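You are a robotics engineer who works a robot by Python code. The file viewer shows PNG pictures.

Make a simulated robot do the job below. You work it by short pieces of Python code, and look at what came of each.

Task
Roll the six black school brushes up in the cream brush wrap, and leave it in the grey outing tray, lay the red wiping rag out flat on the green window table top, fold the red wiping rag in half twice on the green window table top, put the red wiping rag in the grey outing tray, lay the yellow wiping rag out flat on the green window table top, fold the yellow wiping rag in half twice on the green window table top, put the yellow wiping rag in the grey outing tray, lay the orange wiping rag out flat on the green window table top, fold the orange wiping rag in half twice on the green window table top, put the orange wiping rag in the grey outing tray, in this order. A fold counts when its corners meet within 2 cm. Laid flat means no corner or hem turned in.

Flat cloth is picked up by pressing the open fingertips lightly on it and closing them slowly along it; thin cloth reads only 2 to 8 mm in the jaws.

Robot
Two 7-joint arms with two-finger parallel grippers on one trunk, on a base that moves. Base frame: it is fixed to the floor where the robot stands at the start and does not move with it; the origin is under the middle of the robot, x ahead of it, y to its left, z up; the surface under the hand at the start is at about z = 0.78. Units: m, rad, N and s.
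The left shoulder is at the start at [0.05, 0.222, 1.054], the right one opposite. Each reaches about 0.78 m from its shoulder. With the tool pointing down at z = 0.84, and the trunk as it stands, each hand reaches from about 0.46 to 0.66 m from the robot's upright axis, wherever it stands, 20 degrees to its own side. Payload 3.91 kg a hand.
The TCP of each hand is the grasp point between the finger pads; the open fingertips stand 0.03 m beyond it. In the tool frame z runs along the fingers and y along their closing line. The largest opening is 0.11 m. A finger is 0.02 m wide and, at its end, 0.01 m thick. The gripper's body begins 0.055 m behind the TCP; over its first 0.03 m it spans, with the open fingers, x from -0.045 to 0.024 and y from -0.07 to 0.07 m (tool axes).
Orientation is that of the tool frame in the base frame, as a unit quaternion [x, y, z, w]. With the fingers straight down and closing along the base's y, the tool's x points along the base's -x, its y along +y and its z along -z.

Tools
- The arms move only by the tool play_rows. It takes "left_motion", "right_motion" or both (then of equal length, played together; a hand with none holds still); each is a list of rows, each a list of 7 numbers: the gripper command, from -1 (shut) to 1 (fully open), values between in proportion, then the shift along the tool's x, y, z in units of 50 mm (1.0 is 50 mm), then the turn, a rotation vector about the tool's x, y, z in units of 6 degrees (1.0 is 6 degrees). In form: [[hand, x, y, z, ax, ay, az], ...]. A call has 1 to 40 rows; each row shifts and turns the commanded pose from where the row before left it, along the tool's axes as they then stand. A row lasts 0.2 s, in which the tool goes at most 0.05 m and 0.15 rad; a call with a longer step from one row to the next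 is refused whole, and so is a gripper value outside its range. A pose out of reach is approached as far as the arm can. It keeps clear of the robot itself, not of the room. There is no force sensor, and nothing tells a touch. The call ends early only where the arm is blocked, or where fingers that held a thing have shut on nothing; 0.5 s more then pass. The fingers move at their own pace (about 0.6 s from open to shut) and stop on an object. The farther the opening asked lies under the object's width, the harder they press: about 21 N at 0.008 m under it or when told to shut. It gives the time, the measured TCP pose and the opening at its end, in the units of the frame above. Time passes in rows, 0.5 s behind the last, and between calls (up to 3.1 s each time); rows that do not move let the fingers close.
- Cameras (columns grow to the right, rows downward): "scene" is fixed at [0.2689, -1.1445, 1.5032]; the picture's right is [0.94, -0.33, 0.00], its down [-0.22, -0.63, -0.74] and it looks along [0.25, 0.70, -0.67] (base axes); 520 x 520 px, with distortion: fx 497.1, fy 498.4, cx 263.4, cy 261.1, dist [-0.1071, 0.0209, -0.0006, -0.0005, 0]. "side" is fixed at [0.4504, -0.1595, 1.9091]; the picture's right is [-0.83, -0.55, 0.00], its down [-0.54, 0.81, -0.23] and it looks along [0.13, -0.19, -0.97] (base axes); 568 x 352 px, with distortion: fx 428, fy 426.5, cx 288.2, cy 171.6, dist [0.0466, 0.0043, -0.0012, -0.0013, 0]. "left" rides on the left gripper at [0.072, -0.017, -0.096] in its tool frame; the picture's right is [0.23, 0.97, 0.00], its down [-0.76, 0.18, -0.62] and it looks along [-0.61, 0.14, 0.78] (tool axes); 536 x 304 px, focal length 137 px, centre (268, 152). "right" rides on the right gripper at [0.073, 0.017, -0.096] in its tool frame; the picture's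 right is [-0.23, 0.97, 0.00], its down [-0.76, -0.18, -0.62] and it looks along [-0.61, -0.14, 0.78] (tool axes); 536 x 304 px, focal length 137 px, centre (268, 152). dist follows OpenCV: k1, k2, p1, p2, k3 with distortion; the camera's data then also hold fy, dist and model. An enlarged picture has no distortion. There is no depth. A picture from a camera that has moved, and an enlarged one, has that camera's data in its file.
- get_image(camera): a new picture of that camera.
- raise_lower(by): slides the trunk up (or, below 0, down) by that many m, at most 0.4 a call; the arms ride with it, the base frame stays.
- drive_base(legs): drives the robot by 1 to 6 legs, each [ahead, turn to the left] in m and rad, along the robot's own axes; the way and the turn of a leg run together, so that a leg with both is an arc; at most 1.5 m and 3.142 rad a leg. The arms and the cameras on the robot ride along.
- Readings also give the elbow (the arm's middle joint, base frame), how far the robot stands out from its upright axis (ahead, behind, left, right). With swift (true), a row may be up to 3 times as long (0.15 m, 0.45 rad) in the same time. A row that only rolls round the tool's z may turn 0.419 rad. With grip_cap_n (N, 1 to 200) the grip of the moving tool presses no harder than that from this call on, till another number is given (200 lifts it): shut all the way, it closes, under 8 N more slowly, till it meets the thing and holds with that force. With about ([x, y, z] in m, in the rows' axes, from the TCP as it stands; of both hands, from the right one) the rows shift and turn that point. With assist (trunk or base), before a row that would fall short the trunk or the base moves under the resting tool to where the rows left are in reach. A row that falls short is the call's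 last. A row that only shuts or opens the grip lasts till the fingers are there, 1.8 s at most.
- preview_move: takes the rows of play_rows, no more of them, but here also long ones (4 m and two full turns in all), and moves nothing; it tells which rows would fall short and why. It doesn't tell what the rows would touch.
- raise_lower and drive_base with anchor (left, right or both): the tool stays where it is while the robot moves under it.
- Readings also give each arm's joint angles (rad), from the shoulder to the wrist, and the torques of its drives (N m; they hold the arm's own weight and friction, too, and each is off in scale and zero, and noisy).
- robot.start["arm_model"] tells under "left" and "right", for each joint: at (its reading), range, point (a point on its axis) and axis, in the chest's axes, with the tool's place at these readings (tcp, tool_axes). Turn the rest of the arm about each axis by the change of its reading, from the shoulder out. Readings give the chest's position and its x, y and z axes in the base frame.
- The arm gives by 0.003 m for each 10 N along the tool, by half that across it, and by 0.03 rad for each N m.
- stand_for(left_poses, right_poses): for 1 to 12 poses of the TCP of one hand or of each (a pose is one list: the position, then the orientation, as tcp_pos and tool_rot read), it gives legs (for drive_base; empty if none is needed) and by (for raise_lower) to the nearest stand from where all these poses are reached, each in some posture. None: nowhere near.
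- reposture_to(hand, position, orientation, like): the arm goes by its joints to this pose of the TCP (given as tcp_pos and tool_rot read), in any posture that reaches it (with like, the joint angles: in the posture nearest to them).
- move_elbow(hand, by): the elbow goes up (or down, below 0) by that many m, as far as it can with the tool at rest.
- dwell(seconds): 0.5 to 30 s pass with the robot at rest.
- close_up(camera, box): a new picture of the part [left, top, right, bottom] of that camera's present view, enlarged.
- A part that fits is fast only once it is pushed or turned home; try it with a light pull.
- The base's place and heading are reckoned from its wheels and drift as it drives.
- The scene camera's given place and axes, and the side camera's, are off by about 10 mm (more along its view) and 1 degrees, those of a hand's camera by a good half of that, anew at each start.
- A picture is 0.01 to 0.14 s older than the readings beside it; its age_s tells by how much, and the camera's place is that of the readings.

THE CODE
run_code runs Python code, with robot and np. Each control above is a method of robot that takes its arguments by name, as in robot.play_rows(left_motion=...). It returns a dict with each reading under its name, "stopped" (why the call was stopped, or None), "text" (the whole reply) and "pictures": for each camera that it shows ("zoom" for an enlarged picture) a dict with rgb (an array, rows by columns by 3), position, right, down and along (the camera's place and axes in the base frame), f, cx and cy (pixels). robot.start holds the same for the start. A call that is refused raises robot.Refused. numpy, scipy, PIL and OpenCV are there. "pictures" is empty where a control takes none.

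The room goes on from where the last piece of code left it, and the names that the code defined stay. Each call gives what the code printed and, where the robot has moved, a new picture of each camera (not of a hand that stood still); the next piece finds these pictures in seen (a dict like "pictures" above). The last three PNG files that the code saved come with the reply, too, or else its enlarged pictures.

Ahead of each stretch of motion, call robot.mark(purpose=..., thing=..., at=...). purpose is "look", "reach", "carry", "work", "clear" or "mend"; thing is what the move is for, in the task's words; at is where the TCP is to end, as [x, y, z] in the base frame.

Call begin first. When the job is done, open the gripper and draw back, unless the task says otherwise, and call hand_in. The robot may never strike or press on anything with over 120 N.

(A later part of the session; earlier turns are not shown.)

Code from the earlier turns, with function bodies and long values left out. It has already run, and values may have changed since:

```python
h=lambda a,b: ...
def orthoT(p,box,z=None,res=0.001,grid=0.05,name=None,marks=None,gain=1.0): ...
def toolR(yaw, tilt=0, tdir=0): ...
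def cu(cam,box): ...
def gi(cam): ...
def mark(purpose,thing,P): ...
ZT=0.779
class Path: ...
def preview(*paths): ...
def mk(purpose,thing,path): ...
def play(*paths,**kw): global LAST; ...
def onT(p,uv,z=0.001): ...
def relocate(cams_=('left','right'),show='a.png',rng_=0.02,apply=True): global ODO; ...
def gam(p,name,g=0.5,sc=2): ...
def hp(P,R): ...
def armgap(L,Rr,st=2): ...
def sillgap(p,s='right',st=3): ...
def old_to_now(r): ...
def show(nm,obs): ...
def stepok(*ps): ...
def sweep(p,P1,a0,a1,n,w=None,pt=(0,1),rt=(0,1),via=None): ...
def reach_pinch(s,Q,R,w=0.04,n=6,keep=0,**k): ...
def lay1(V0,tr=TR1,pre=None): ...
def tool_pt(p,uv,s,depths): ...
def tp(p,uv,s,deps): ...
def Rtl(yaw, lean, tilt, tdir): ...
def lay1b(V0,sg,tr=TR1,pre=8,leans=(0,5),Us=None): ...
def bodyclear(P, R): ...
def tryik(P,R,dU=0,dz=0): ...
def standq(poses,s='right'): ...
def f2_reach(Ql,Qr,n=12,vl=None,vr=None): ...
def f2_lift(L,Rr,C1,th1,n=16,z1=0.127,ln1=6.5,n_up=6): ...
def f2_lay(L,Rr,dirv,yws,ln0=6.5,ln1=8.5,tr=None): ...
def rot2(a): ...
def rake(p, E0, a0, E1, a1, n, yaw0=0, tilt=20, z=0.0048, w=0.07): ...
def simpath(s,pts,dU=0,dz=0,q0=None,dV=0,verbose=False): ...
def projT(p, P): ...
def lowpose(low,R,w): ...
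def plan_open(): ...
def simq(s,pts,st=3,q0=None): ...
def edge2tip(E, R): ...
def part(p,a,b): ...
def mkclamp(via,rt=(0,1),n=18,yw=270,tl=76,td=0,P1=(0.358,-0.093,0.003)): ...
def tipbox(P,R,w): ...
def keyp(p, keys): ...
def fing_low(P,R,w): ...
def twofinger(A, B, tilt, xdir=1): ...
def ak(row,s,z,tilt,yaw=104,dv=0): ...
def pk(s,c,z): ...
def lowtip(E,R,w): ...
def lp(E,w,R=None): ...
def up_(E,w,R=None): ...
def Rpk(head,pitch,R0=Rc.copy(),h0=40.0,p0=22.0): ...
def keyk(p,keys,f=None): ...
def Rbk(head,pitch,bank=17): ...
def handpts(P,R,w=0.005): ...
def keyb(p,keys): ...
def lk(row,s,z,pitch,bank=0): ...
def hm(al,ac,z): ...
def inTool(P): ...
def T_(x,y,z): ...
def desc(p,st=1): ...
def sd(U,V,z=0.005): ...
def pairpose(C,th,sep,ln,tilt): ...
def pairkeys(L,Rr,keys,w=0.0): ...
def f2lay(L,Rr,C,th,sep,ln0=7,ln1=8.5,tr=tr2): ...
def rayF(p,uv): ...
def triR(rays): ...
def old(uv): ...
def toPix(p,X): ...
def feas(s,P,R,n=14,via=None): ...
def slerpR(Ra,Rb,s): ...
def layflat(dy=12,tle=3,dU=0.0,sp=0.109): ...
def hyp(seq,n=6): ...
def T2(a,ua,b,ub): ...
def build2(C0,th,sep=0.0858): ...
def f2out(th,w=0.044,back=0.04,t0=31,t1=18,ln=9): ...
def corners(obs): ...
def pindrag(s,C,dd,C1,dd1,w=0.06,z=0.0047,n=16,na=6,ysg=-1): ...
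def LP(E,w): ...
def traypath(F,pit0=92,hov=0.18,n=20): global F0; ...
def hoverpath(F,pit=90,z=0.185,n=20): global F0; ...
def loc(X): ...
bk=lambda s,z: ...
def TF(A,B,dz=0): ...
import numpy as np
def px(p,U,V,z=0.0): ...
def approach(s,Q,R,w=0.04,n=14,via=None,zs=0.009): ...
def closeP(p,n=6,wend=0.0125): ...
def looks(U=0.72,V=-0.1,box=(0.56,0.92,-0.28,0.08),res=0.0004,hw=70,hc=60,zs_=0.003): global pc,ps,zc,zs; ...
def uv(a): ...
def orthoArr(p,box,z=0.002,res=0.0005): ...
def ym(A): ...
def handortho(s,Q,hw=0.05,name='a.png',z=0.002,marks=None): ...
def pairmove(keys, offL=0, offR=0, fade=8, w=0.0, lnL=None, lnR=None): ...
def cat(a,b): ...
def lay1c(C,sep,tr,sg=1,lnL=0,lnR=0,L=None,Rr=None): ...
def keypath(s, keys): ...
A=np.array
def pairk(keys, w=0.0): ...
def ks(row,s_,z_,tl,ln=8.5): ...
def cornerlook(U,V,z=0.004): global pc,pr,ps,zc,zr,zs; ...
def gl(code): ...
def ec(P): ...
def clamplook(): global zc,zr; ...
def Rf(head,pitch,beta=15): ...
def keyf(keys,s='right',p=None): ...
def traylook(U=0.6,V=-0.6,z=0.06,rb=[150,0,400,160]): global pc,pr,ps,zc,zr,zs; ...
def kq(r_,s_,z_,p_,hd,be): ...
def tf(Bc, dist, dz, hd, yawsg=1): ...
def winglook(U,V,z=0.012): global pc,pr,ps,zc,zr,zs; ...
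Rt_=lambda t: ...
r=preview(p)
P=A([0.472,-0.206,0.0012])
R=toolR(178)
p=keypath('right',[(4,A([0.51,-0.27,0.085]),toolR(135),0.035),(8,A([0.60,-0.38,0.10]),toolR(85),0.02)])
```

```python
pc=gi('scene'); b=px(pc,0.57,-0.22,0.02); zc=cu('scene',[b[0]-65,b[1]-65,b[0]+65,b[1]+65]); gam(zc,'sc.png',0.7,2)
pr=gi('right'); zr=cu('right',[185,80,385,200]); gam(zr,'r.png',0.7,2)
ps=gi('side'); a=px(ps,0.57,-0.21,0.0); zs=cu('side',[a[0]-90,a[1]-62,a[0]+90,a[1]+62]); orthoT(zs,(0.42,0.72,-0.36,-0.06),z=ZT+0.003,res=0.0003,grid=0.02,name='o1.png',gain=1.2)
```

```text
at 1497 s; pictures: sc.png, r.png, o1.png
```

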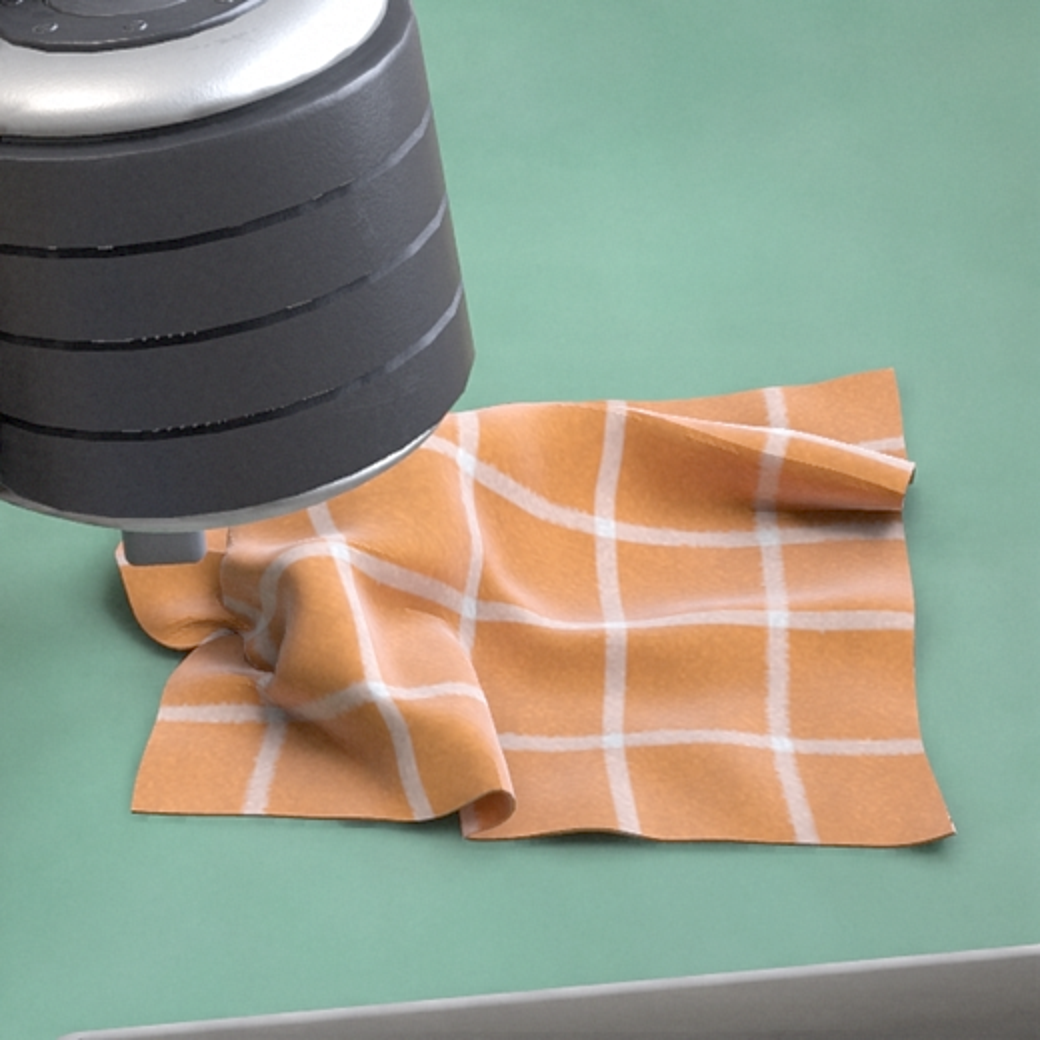

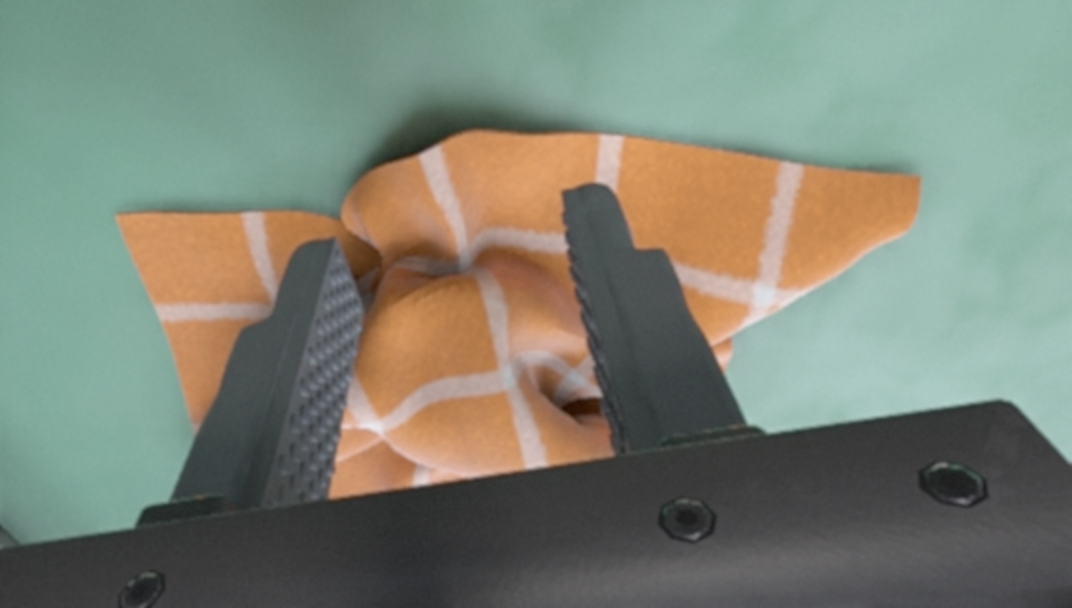

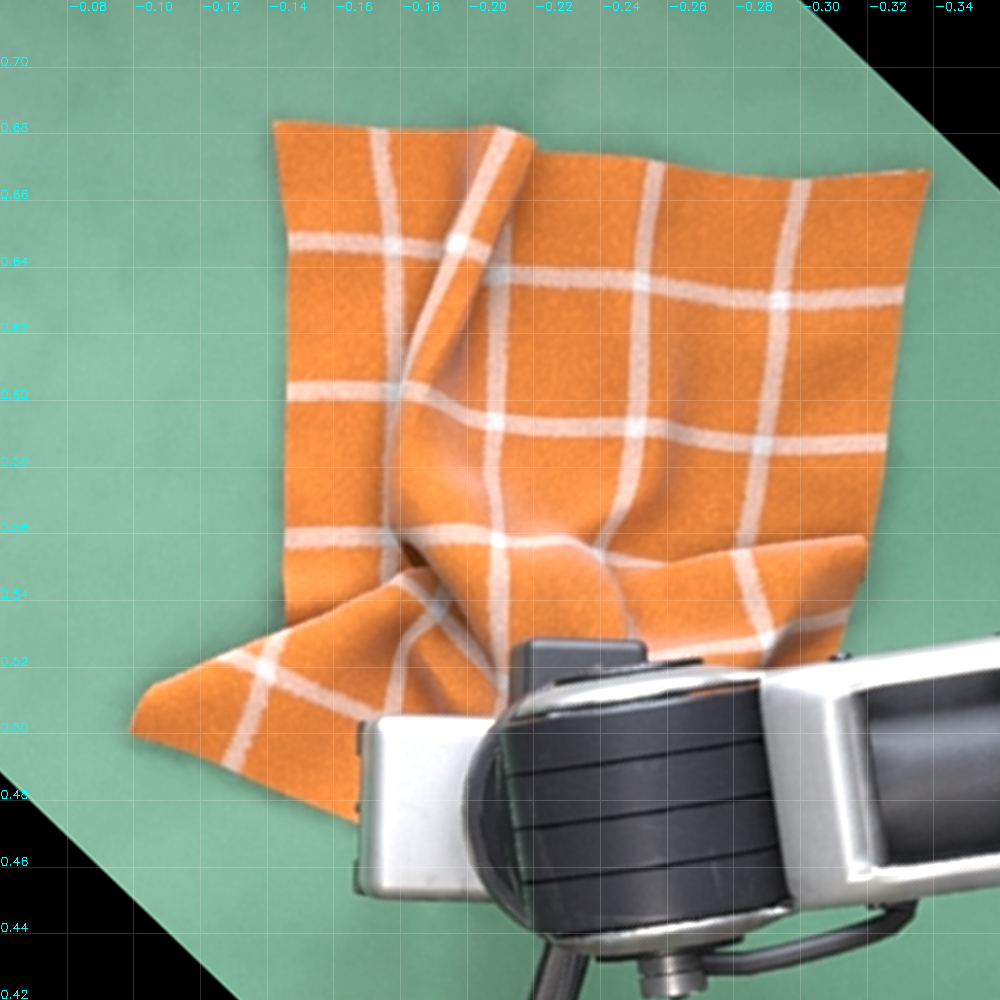

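```python
print(T2(zc,(132,811),zr,(117,214)), onT(zc,h(892,368)), onT(zc,h(256,813)),onT(zc,h(158,713)))
aR=A([0.492,-0.279,0]); aL=A([0.666,-0.160,0])
bR=A([0.465,-0.300,0]); bL=A([0.675,-0.090,0]); print(np.linalg.norm(bR-bL))
RR=toolR(135); RL=toolR(135)
Rr=keypath('right',[(4,A([0.485,-0.25,0.05]),toolR(155),0.02),(8,aR+[0,0,0.022],RR,0.0),(10,aR+[0,0,0.012],RR,0.0)])
L=keypath('left',[(5,A([0.60,-0.08,0.075]),toolR(130,4,-60),0.015),(10,aL+[0,0,0.012],RL,0.0)])
stepok(L,Rr); armgap(L,Rr); r=preview(L,Rr)
```

```text
(array([ 0.4619, -0.2992,  0.0011]), 0.7) [ 0.6847 -0.1388  0.001 ] [ 0.4939 -0.3034  0.001 ] [ 0.4701 -0.2623  0.001 ]
0.29698484809834996
max step 0.1 0.028
(0, 122, (0.21)) (2, 98, (0.19)) (4, 88, (0.17)) (6, 83, (0.15)) (8, 83, (0.13)) (10, 80, (0.15))
[ 1.75  0.2  -2.    1.28  1.86 -1.26  0.2 ] [ 1.73  0.52 -1.88  2.11 -1.57  1.31 -0.78]
10 rows: every row is in reach
at 1497 s; pictures: scene, side
```

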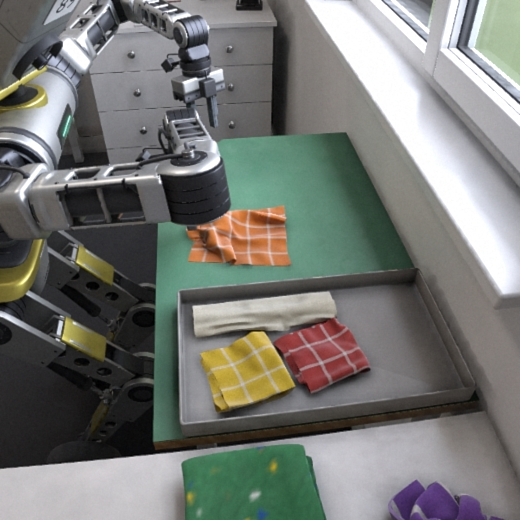

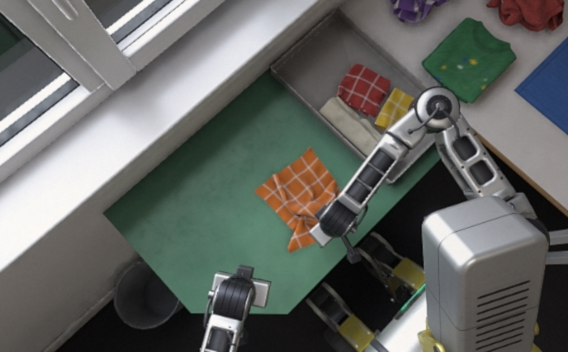

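```python
aR=A([0.482,-0.284,0]); aL=A([0.666,-0.158,0])
bR=A([0.465,-0.300,0]); bL=A([0.676,-0.089,0])
RR=toolR(135); RL=toolR(135)
Rr=keypath('right',[(4,A([0.48,-0.252,0.05]),toolR(155),0.02),(8,aR+[0,0,0.022],RR,0.0),(10,aR+[0,0,0.009],RR,0.0)])
L=keypath('left',[(5,A([0.60,-0.08,0.075]),toolR(130,4,-60),0.015),(10,aL+[0,0,0.009],RL,0.0)])
zp=0.0005
for p,a,R in((Rr,aR,RR),(L,aL,RL)): p.add(a+[0,0,0.004],R,0.0).add(a+[0,0,zp],R,0.0).wait(1)
mark('reach','orange wiping rag',aL+[0,0,ZT+0.03]); ok=play(L,Rr)
if ok:
    Rr=Path('right').to(bR+[0,0,zp],RR,0.0,n=12); L=Path('left').to(bL+[0,0,zp],RL,0.0,n=12)
    mk('work','orange wiping rag',L); play(L,Rr)
pc=gi('scene'); b=px(pc,0.57,-0.2,0.02); zc=cu('scene',[b[0]-75,b[1]-75,b[0]+75,b[1]+75]); gam(zc,'sc.png',0.7,2)
ps=gi('side'); a=px(ps,0.57,-0.2,0.0); zs=cu('side',[a[0]-100,a[1]-70,a[0]+100,a[1]+70]); orthoT(zs,(0.41,0.73,-0.35,-0.03),z=ZT+0.003,res=0.00035,grid=0.02,name='o1.png',gain=1.2)
```

```text
left tip [ 0.6667 -0.1586  0.0026] err mm [ 0.7 -0.6  2.1] rot err [ 0.   0.1 -0.2] w 0.0 q [ 1.71  0.2  -1.99  1.26  1.84 -1.25  0.2 ] tq [12.89, 0.81, 4.46, -0.69]
right tip [ 0.4827 -0.284   0.0027] err mm [0.7 0.  2.2] rot err [ 0.1 -0.   0.1] w 0.0 q [ 1.7   0.53 -1.9   2.15 -1.62  1.29 -0.75] tq [9.36, -0.55, 3.99, 0.14]
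left tip [ 0.677  -0.0906  0.0026] err mm [ 1.  -1.6  2.1] rot err [-0.1  0.  -0.3] w 0.0 q [ 1.74  0.37 -2.02  1.33  1.83 -1.24  0.09] tq [12.18, 0.96, 3.99, -1.41]
right tip [ 0.4663 -0.2988  0.0027] err mm [1.3 1.2 2.2] rot err [ 0.2 -0.2  0.1] w 0.0 q [ 1.71  0.59 -1.91  2.23 -1.65  1.29 -0.72] tq [8.34, 0.56, 2.83, 0.91]
at 1502 s; pictures: scene, right, left, side, sc.png, o1.png
```

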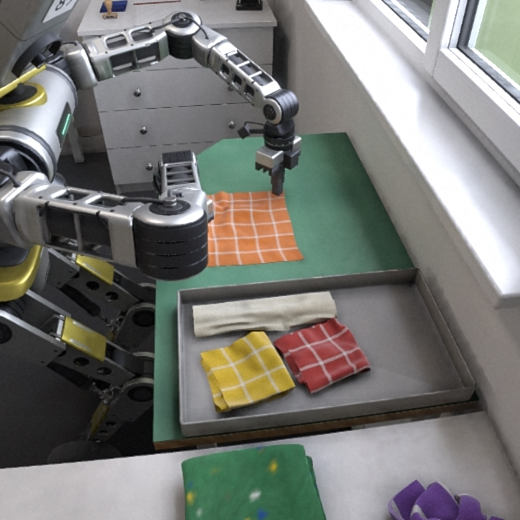

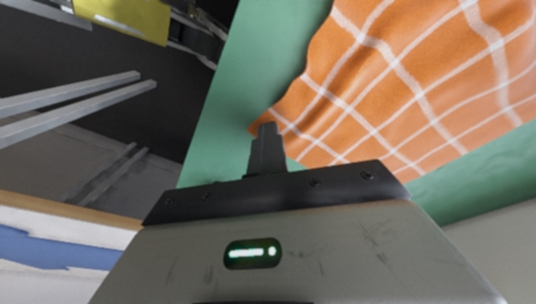

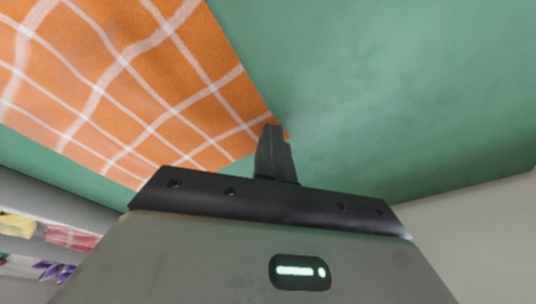

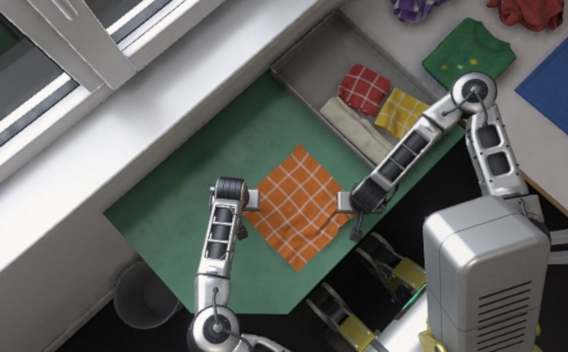

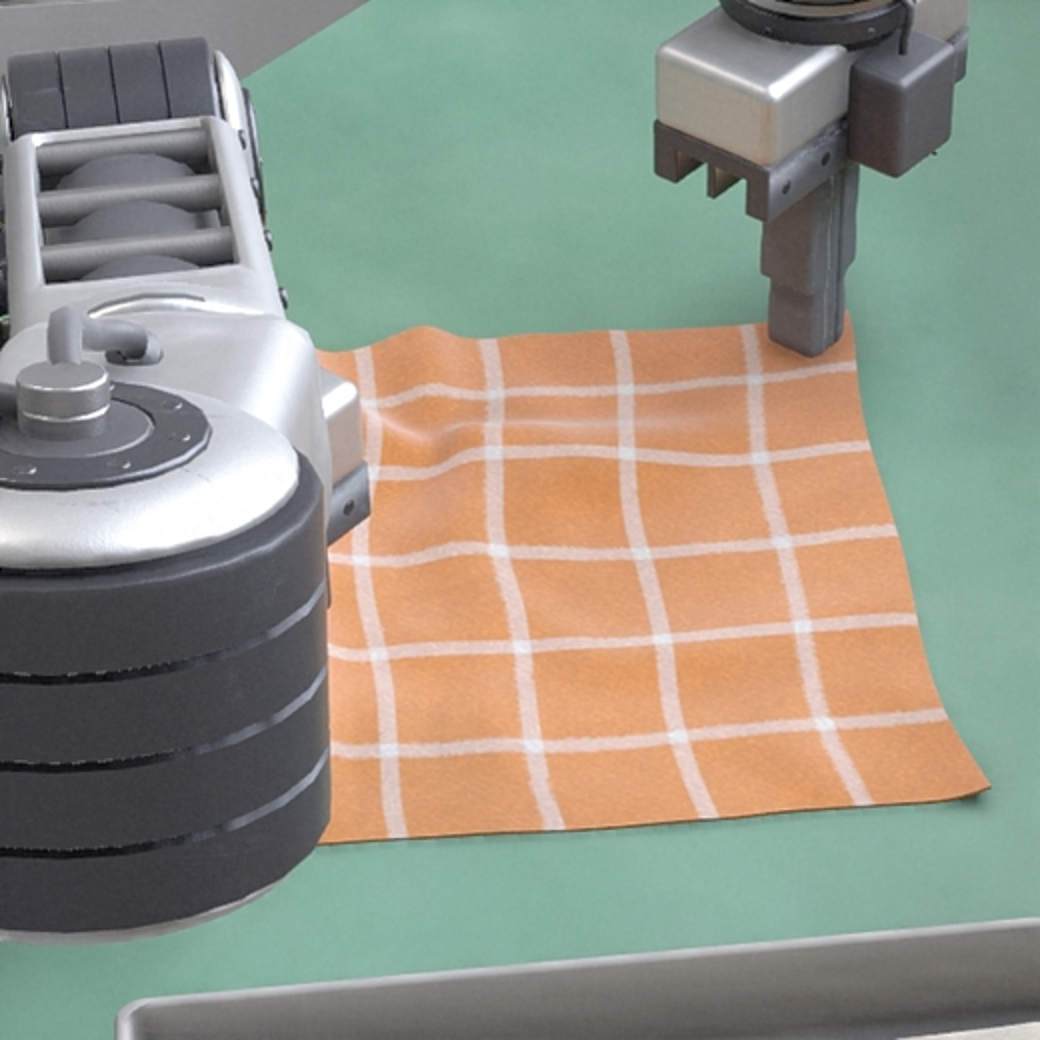

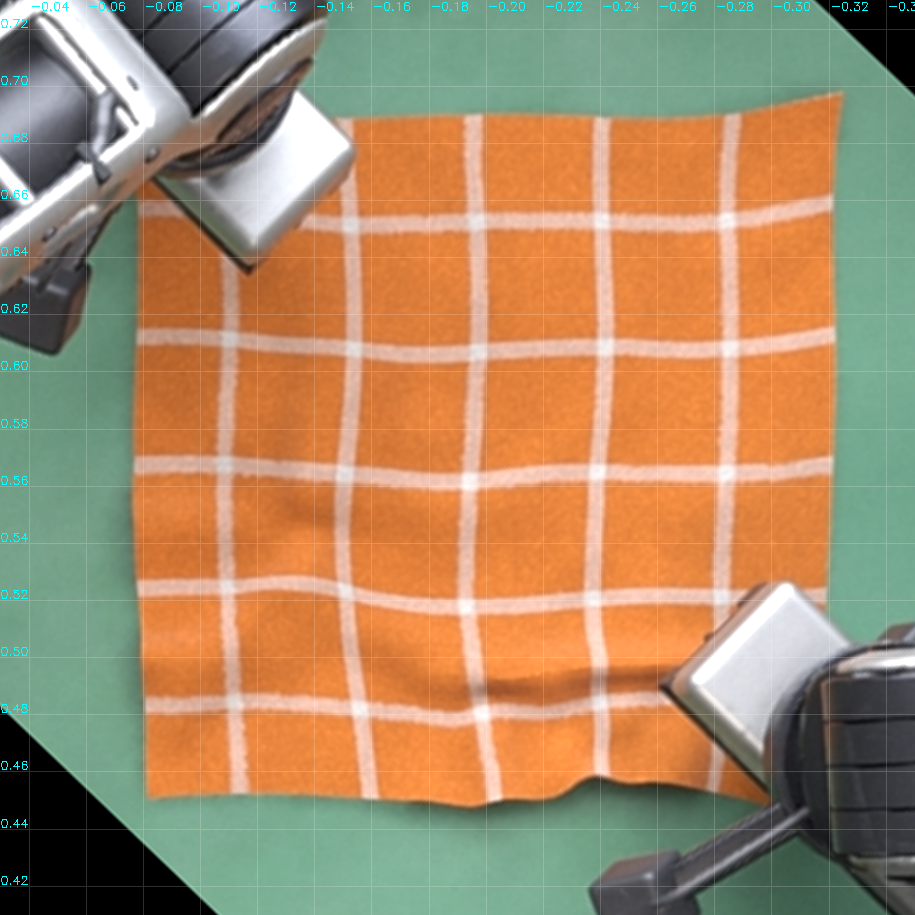

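```python
Rr=Path('right').to(bR+[-0.003,-0.009,zp],RR,0.0,n=4); L=Path('left').to(bL+[0.002,0.0,zp],RL,0.0,n=4)
mk('work','orange wiping rag',Rr); play(L,Rr)
Rr=Path('right').to(d=[0,0,0.03],n=3); L=Path('left').to(d=[0,0,0.03],n=3)
mk('clear','orange wiping rag',Rr); play(L,Rr)
pr=gi('right'); zr=cu('right',[230,0,536,170]); gam(zr,'r.png',0.7,2)
pc=gi('scene'); b=px(pc,0.57,-0.2,0.02); zc=cu('scene',[b[0]-75,b[1]-75,b[0]+75,b[1]+75]); gam(zc,'sc.png',0.7,2)
ps=gi('side'); a=px(ps,0.57,-0.2,0.0); zs=cu('side',[a[0]-100,a[1]-70,a[0]+100,a[1]+70]); orthoT(zs,(0.41,0.73,-0.35,-0.03),z=ZT+0.002,res=0.00035,grid=0.02,name='o1.png',gain=1.2)
```

```text
left tip [ 0.6788 -0.0898  0.0026] err mm [ 0.8 -0.8  2.1] rot err [-0.1  0.  -0.3] w 0.0 q [ 1.73  0.37 -2.02  1.32  1.83 -1.24  0.08] tq [12.38, -0.16, 4.36, -1.45]
right tip [ 0.463  -0.3076  0.0027] err mm [1.  1.4 2.2] rot err [ 0.2 -0.2  0.1] w 0.0 q [ 1.71  0.63 -1.92  2.26 -1.66  1.29 -0.73] tq [8.6, 0.69, 2.74, 1.08]
left tip [ 0.6772 -0.0895  0.0299] err mm [-0.8 -0.5 -0.6] rot err [ 0.   0.1 -0.3] w 0.0 q [ 1.78  0.38 -1.99  1.34  1.84 -1.29  0.09] tq [13.62, 0.76, 4.79, -1.31]
right tip [ 0.4627 -0.3087  0.0303] err mm [ 0.7  0.3 -0.2] rot err [0.  0.  0.1] w 0.0 q [ 1.76  0.64 -1.86  2.27 -1.56  1.34 -0.75] tq [10.17, -0.21, 5.35, 0.27]
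at 1505 s; pictures: scene, right, left, side, r.png, sc.png, o1.png
```

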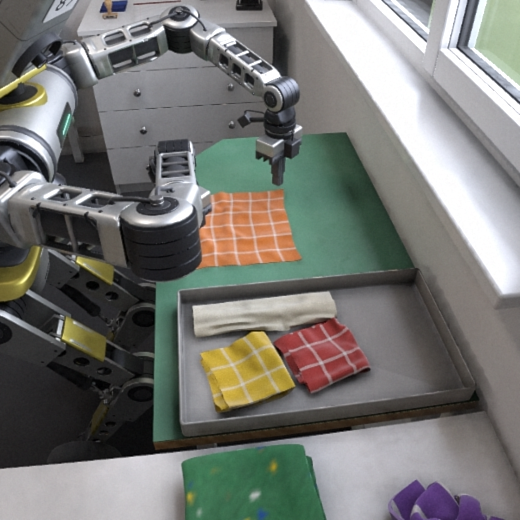

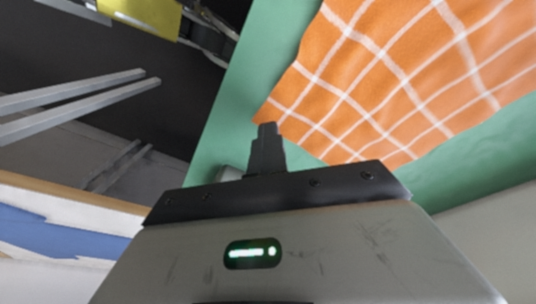

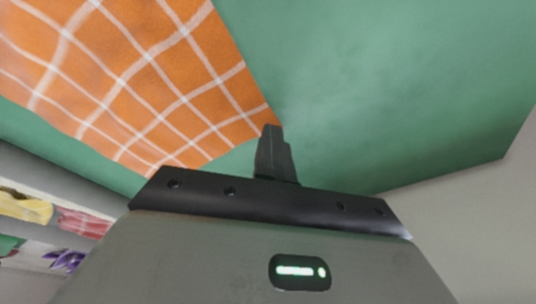

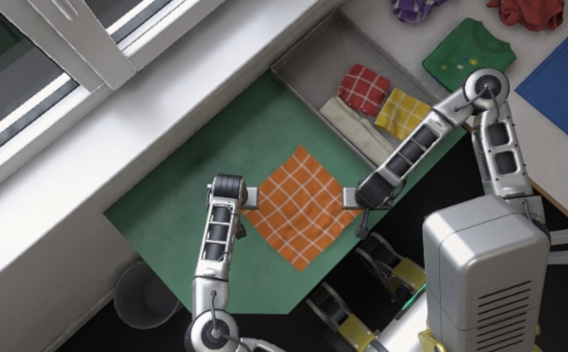

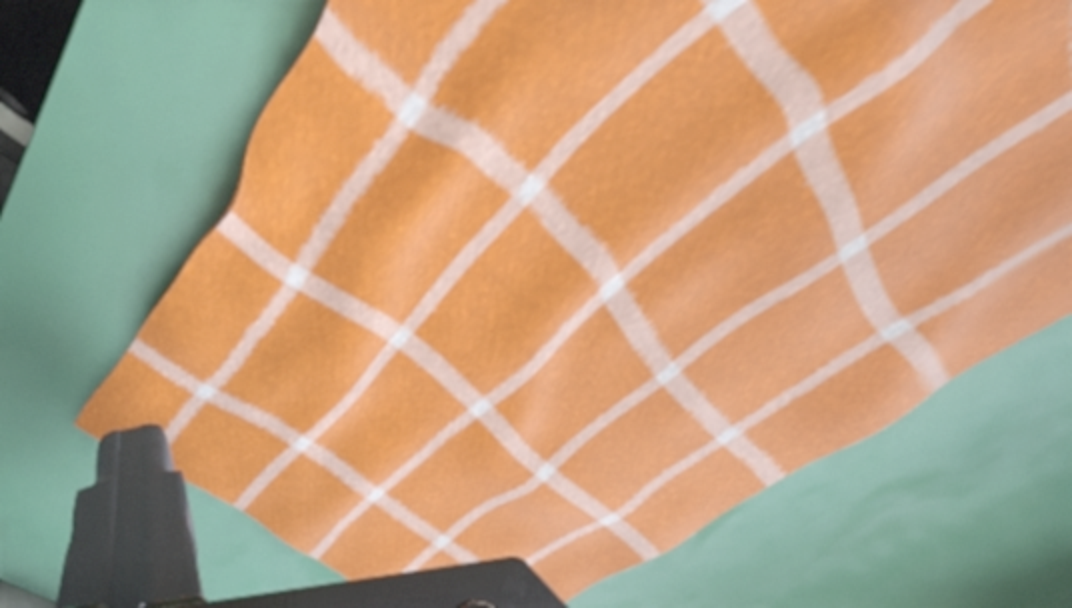

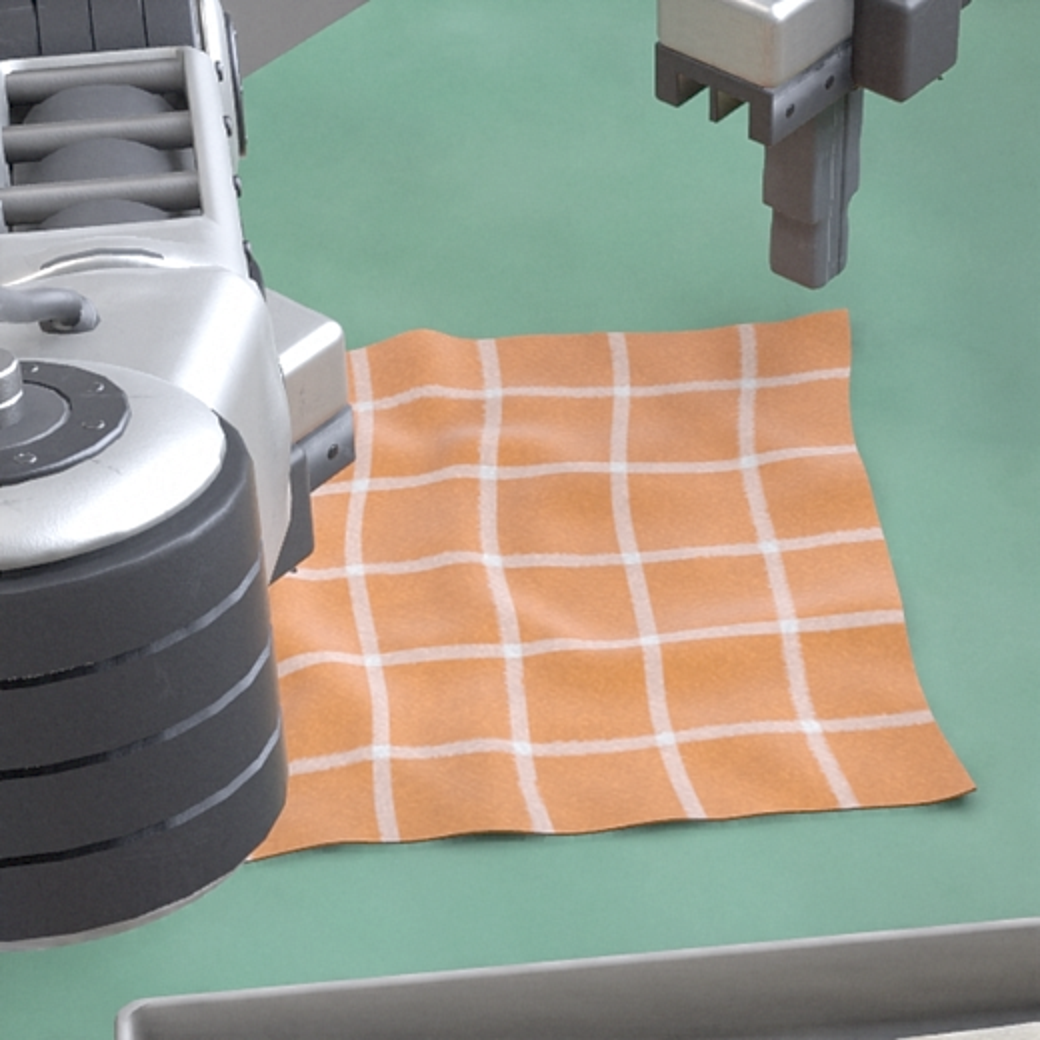

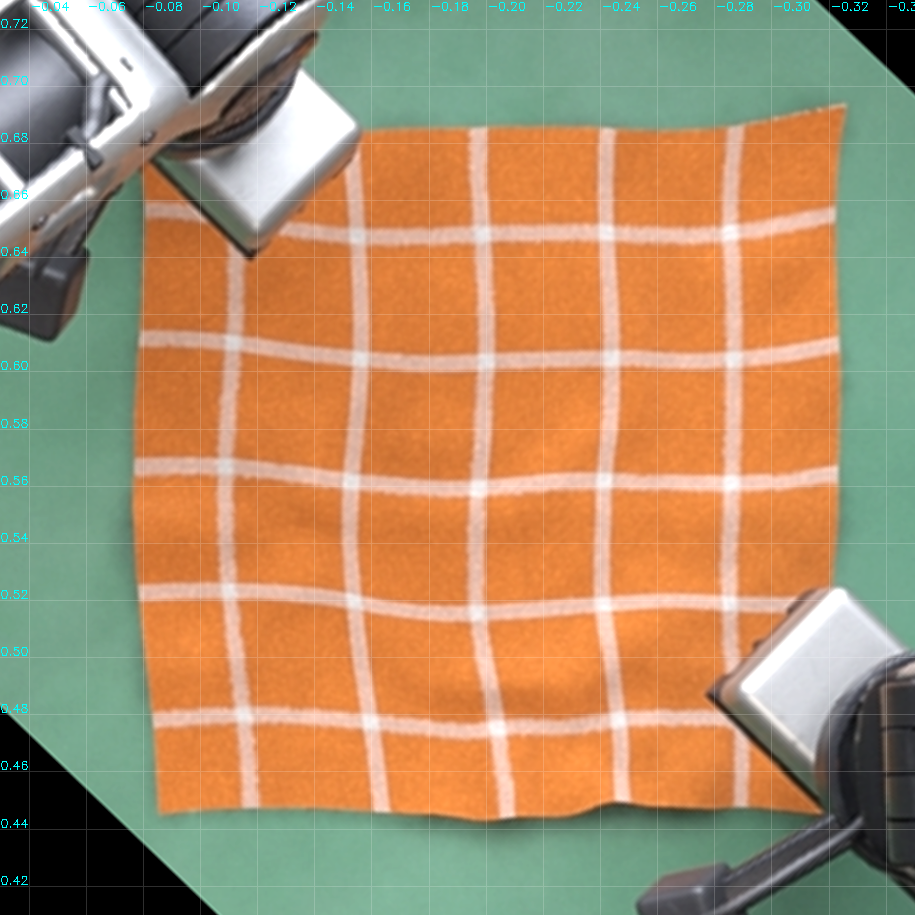

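```python
QL=A([0.470,-0.2075,0]); QR=A([0.6595,-0.2015,0]); yL=186.5; yR=3
L=keypath('left',[(5,A([0.60,-0.075,0.055]),toolR(150),0.015),(11,A([0.50,-0.11,0.055]),toolR(172),0.035),(17,QL+[0,0,0.02],toolR(yL),0.04)])
Rr=keypath('right',[(5,A([0.535,-0.335,0.055]),toolR(97),0.015),(11,A([0.635,-0.30,0.055]),toolR(48),0.035),(17,QR+[0,0,0.02],toolR(yR),0.04)])
stepok(L,Rr); armgap(L,Rr); sillgap(Rr); r=preview(L,Rr)
```

```text
max step 0.143 0.023
(0, 180, (0.17)) (2, 157, (0.13)) (4, 117, (0.16)) (6, 97, (0.17)) (8, 80, (0.17)) (10, 103, (0.14)) (12, 98, (0.14)) (14, 87, (0.18)) (16, 88, (0.16)) (17, 76, (0.23))
[ 1.93  0.17 -2.01  2.01  1.76 -1.09  1.83] [ 1.69  0.1  -1.89  1.2  -1.35  1.33  1.  ]
sill/wall [(0, 335, 389), (3, 284, 341), (6, 241, 298), (9, 174, 233), (12, 124, 181), (15, 111, 160), (17, 119, 161)] [ 1.69  0.1  -1.89  1.2  -1.35  1.33  1.  ]
17 rows: every row is in reach
at 1505 s; pictures: scene, side
```

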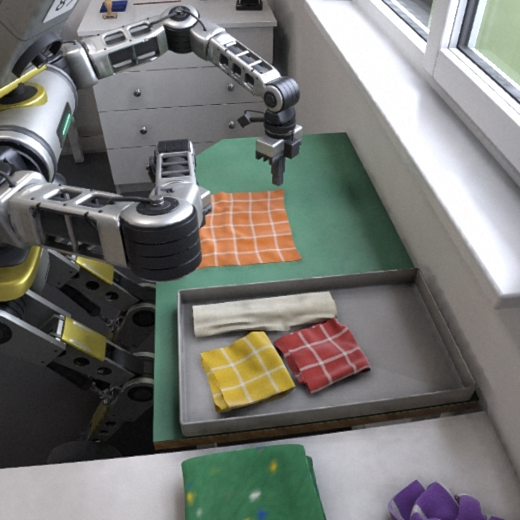

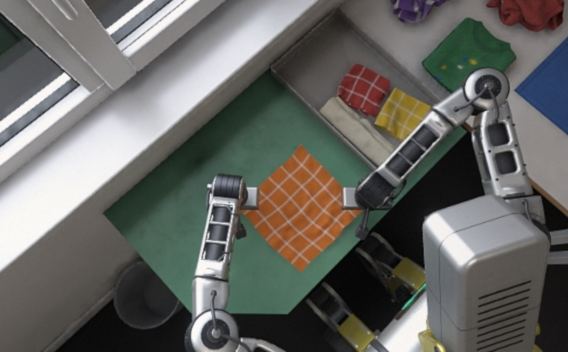

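```python
mark('reach','orange wiping rag',QR+[0,0,ZT+0.03]); play(L,Rr)
zl=handortho('left',QL,0.05,'l.png',0.003,marks=[QL]); zr=handortho('right',QR,0.05,'r.png',0.002,marks=[QR])
relocate(apply=False)
```

```text
left tip [ 0.4706 -0.2072  0.02  ] err mm [0.6 0.3 0. ] rot err [ 0.1 -0.1  0. ] w 0.0391 q [ 1.94  0.16 -2.03  2.01  1.77 -1.08  1.83] tq [9.29, 2.2, 4.5, -1.14]
right tip [ 0.6597 -0.2009  0.0194] err mm [ 0.2  0.6 -0.6] rot err [-0.2 -0.3  0.1] w 0.0391 q [ 1.69  0.09 -1.9   1.2  -1.34  1.33  1.  ] tq [15.37, 1.1, 5.67, -0.95]
points 81 inliers 81 ODO [ 0.0044  0.0072 -0.017 ] -> [ 0.0036  0.0065 -0.0162]
at 1510 s; pictures: scene, right, left, side, l.png, r.png, a.png
```

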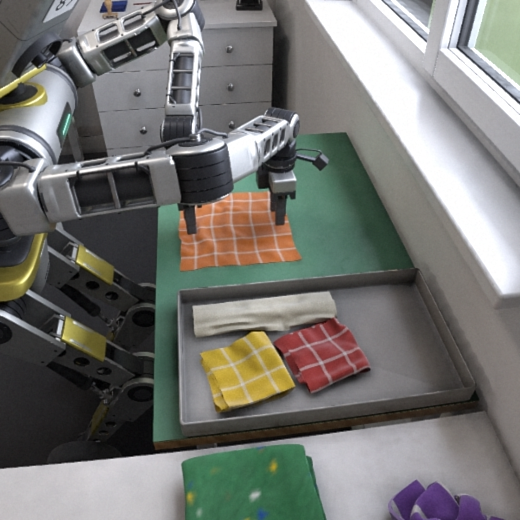

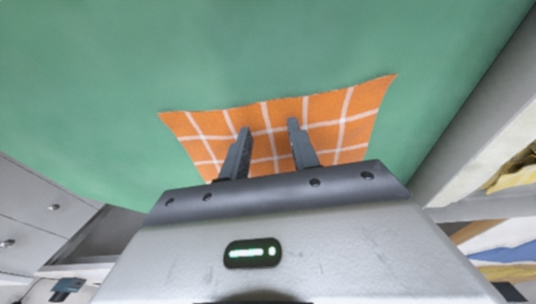

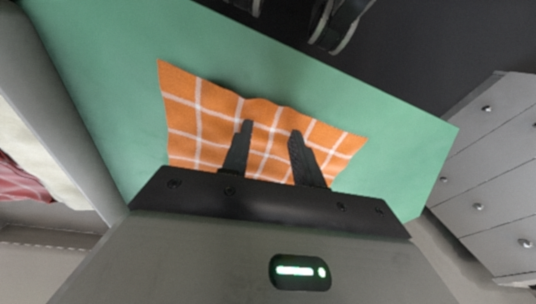

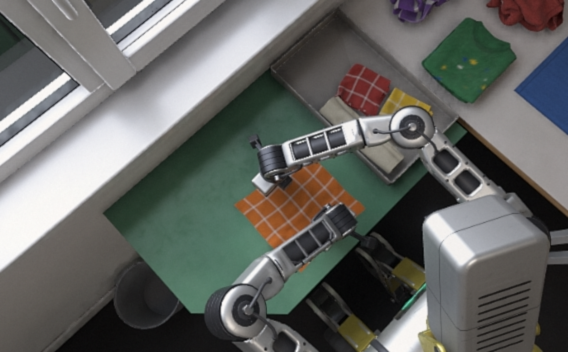

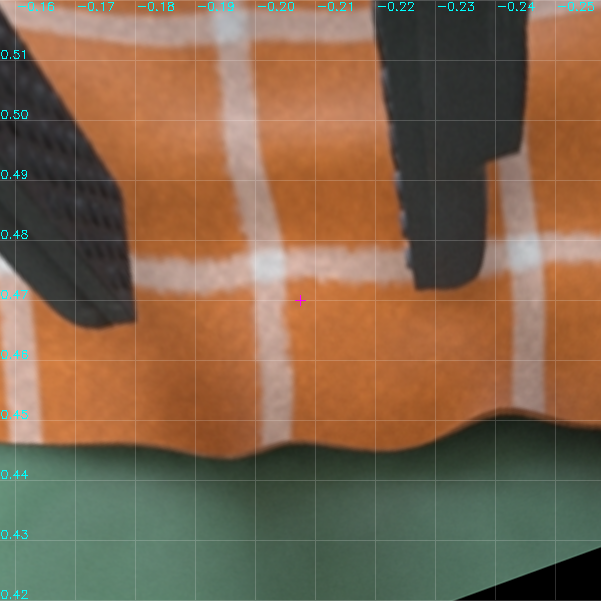

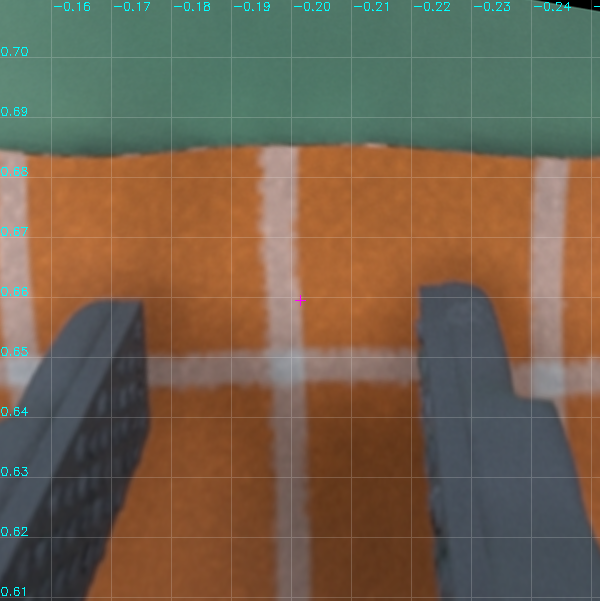

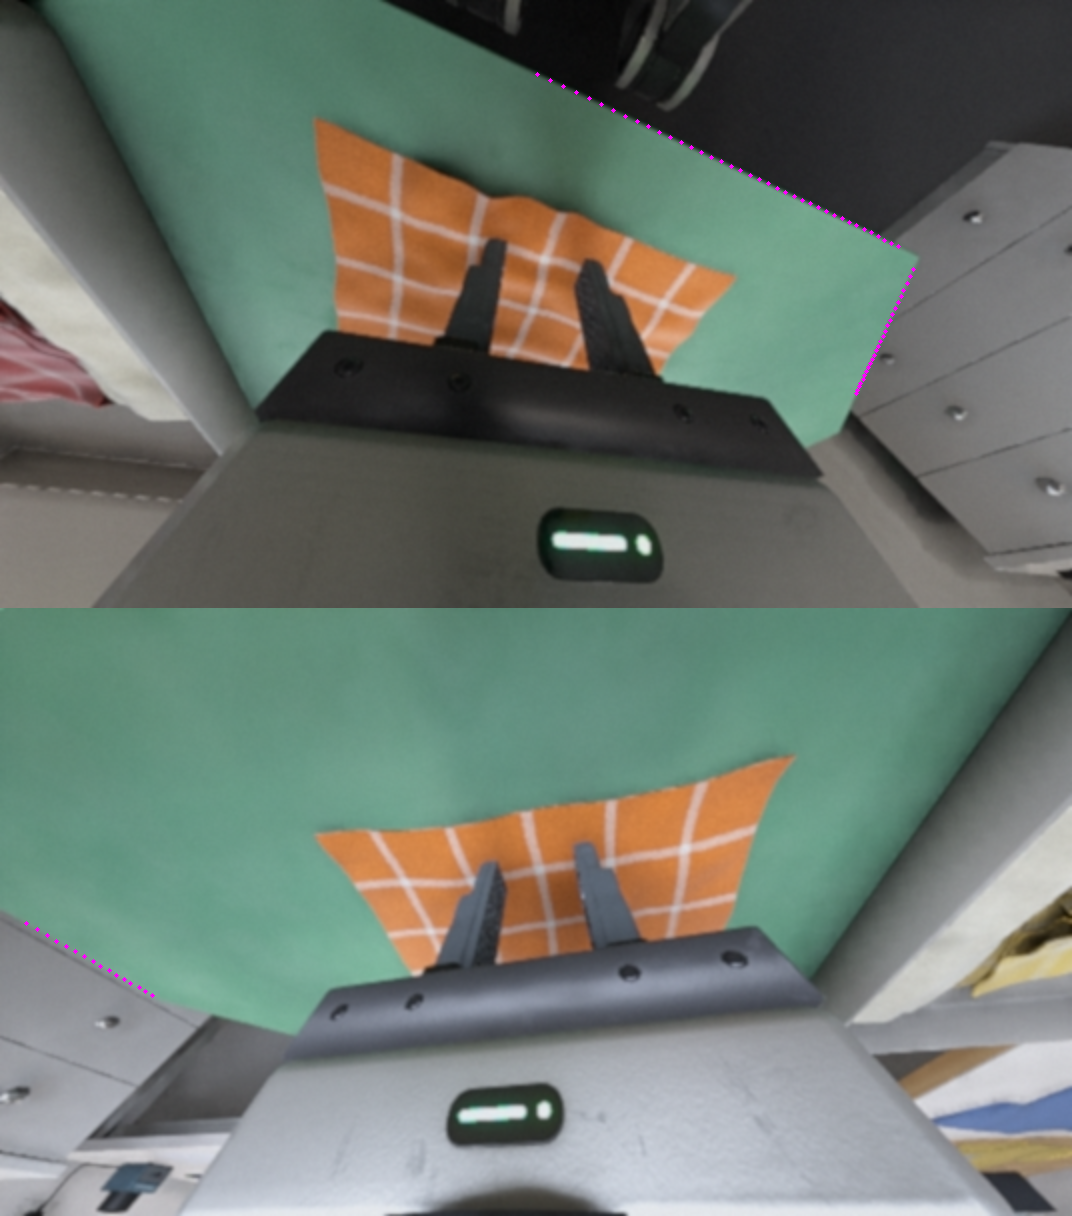

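```python
QL=A([0.4705,-0.2063,0]); QR=A([0.659,-0.2022,0]); yL=185; yR=3
L=Path('left'); Rr=Path('right')
for p,Q,y in((L,QL,yL),(Rr,QR,yR)):
    p.add(Q+[0,0,0.01],toolR(y),0.04).add(Q+[0,0,0.004],toolR(y),0.04).add(Q,toolR(y),0.04).add(Q,toolR(y),0.04); closeP(p)
mark('reach','orange wiping rag',QR+[0,0,ZT+0.03]); play(L,Rr)
C0=(QL+QR)/2; sep=np.linalg.norm(QL-QR); th0=90+np.degrees(np.arctan2(QR[1]-QL[1],QR[0]-QL[0])); print(C0,sep,th0)
offL=yL-(th0+90); offR=yR-(th0-90)
L,Rr=pairmove([(0,C0[0],C0[1],0,th0,sep,0,0),(4,C0[0],C0[1],0.035,th0,sep+0.001,0,0),(10,0.558,-0.225,0.125,90.5,sep+0.004,0,0),(15,0.548,-0.29,0.15,90,sep+0.004,0,0),(20,0.543,-0.328,0.144,90,sep+0.004,0,0)],offL,offR)
stepok(L,Rr); armgap(L,Rr); r=preview(L,Rr)
```

```text
left tip [ 0.4704 -0.2068  0.0024] err mm [-0.1 -0.5  2.4] rot err [-0.2  0.1 -0.1] w 0.004 q [ 1.9   0.15 -2.06  2.    1.72 -1.05  1.81] tq [9.03, 0.86, 3.17, -0.53]
right tip [ 0.6599 -0.2014  0.0025] err mm [0.9 0.8 2.5] rot err [ 0.3 -0.3  0.2] w 0.0022 q [ 1.66  0.09 -1.91  1.19 -1.36  1.3   1.  ] tq [12.54, 0.35, 3.98, -0.64]
[ 0.5647 -0.2042  0.    ] 0.1885445835870127 91.24602472923577
max step 0.011 0.018
(0, 76, (0.22)) (2, 76, (0.23)) (4, 77, (0.25)) (6, 78, (0.29)) (8, 78, (0.32)) (10, 79, (0.34)) (12, 78, (0.36)) (14, 76, (0.37)) (16, 74, (0.37)) (18, 72, (0.37)) (20, 71, (0.36))
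[ 2.11 -0.15 -1.72  1.63  2.1  -1.34  1.67] [ 1.94  0.51 -1.82  1.52 -1.24  1.53  0.97]
20 rows: every row is in reach
at 1518 s; pictures: scene, right, left, side
```

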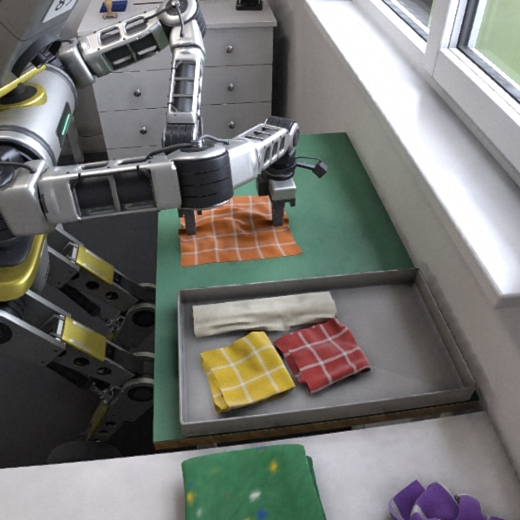

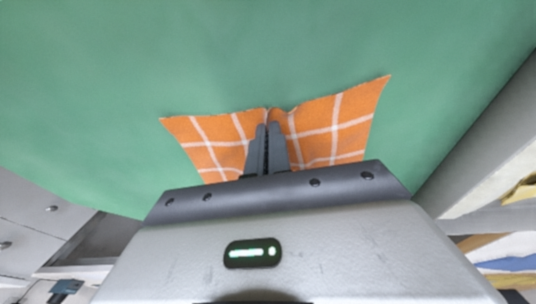

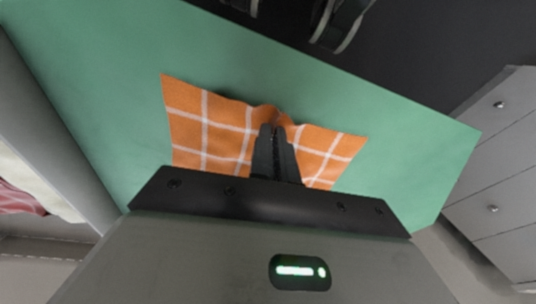

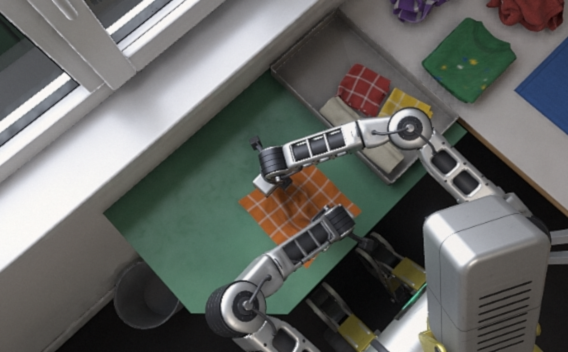

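```python
mk('work','orange wiping rag',Rr); play(L,Rr)
pc=gi('scene'); b=px(pc,0.545,-0.328,0.08); zc=cu('scene',[b[0]-90,b[1]-90,b[0]+90,b[1]+90]); gam(zc,'sc.png',0.7,2)
pl=gi('left'); zl=cu('left',[200,50,340,160]); gam(zl,'l.png',0.7,2)
pr=gi('right'); zr=cu('right',[200,50,340,160]); gam(zr,'r.png',0.7,2)
```

```text
left tip [ 0.447  -0.3284  0.1445] err mm [ 0.2 -0.4  0.5] rot err [-0.3 -0.1  0.2] w 0.0022 q [ 2.12 -0.14 -1.72  1.64  2.11 -1.33  1.67] tq [8.55, 4.65, 4.79, -2.16]
right tip [ 0.6398 -0.3275  0.1433] err mm [ 0.5  0.5 -0.7] rot err [ 0.1 -0.2  0.2] w 0.0022 q [ 1.95  0.51 -1.83  1.52 -1.24  1.52  0.96] tq [13.92, -0.02, 6.18, -1.43]
at 1524 s; pictures: scene, right, left, side, sc.png, l.png, r.png
```

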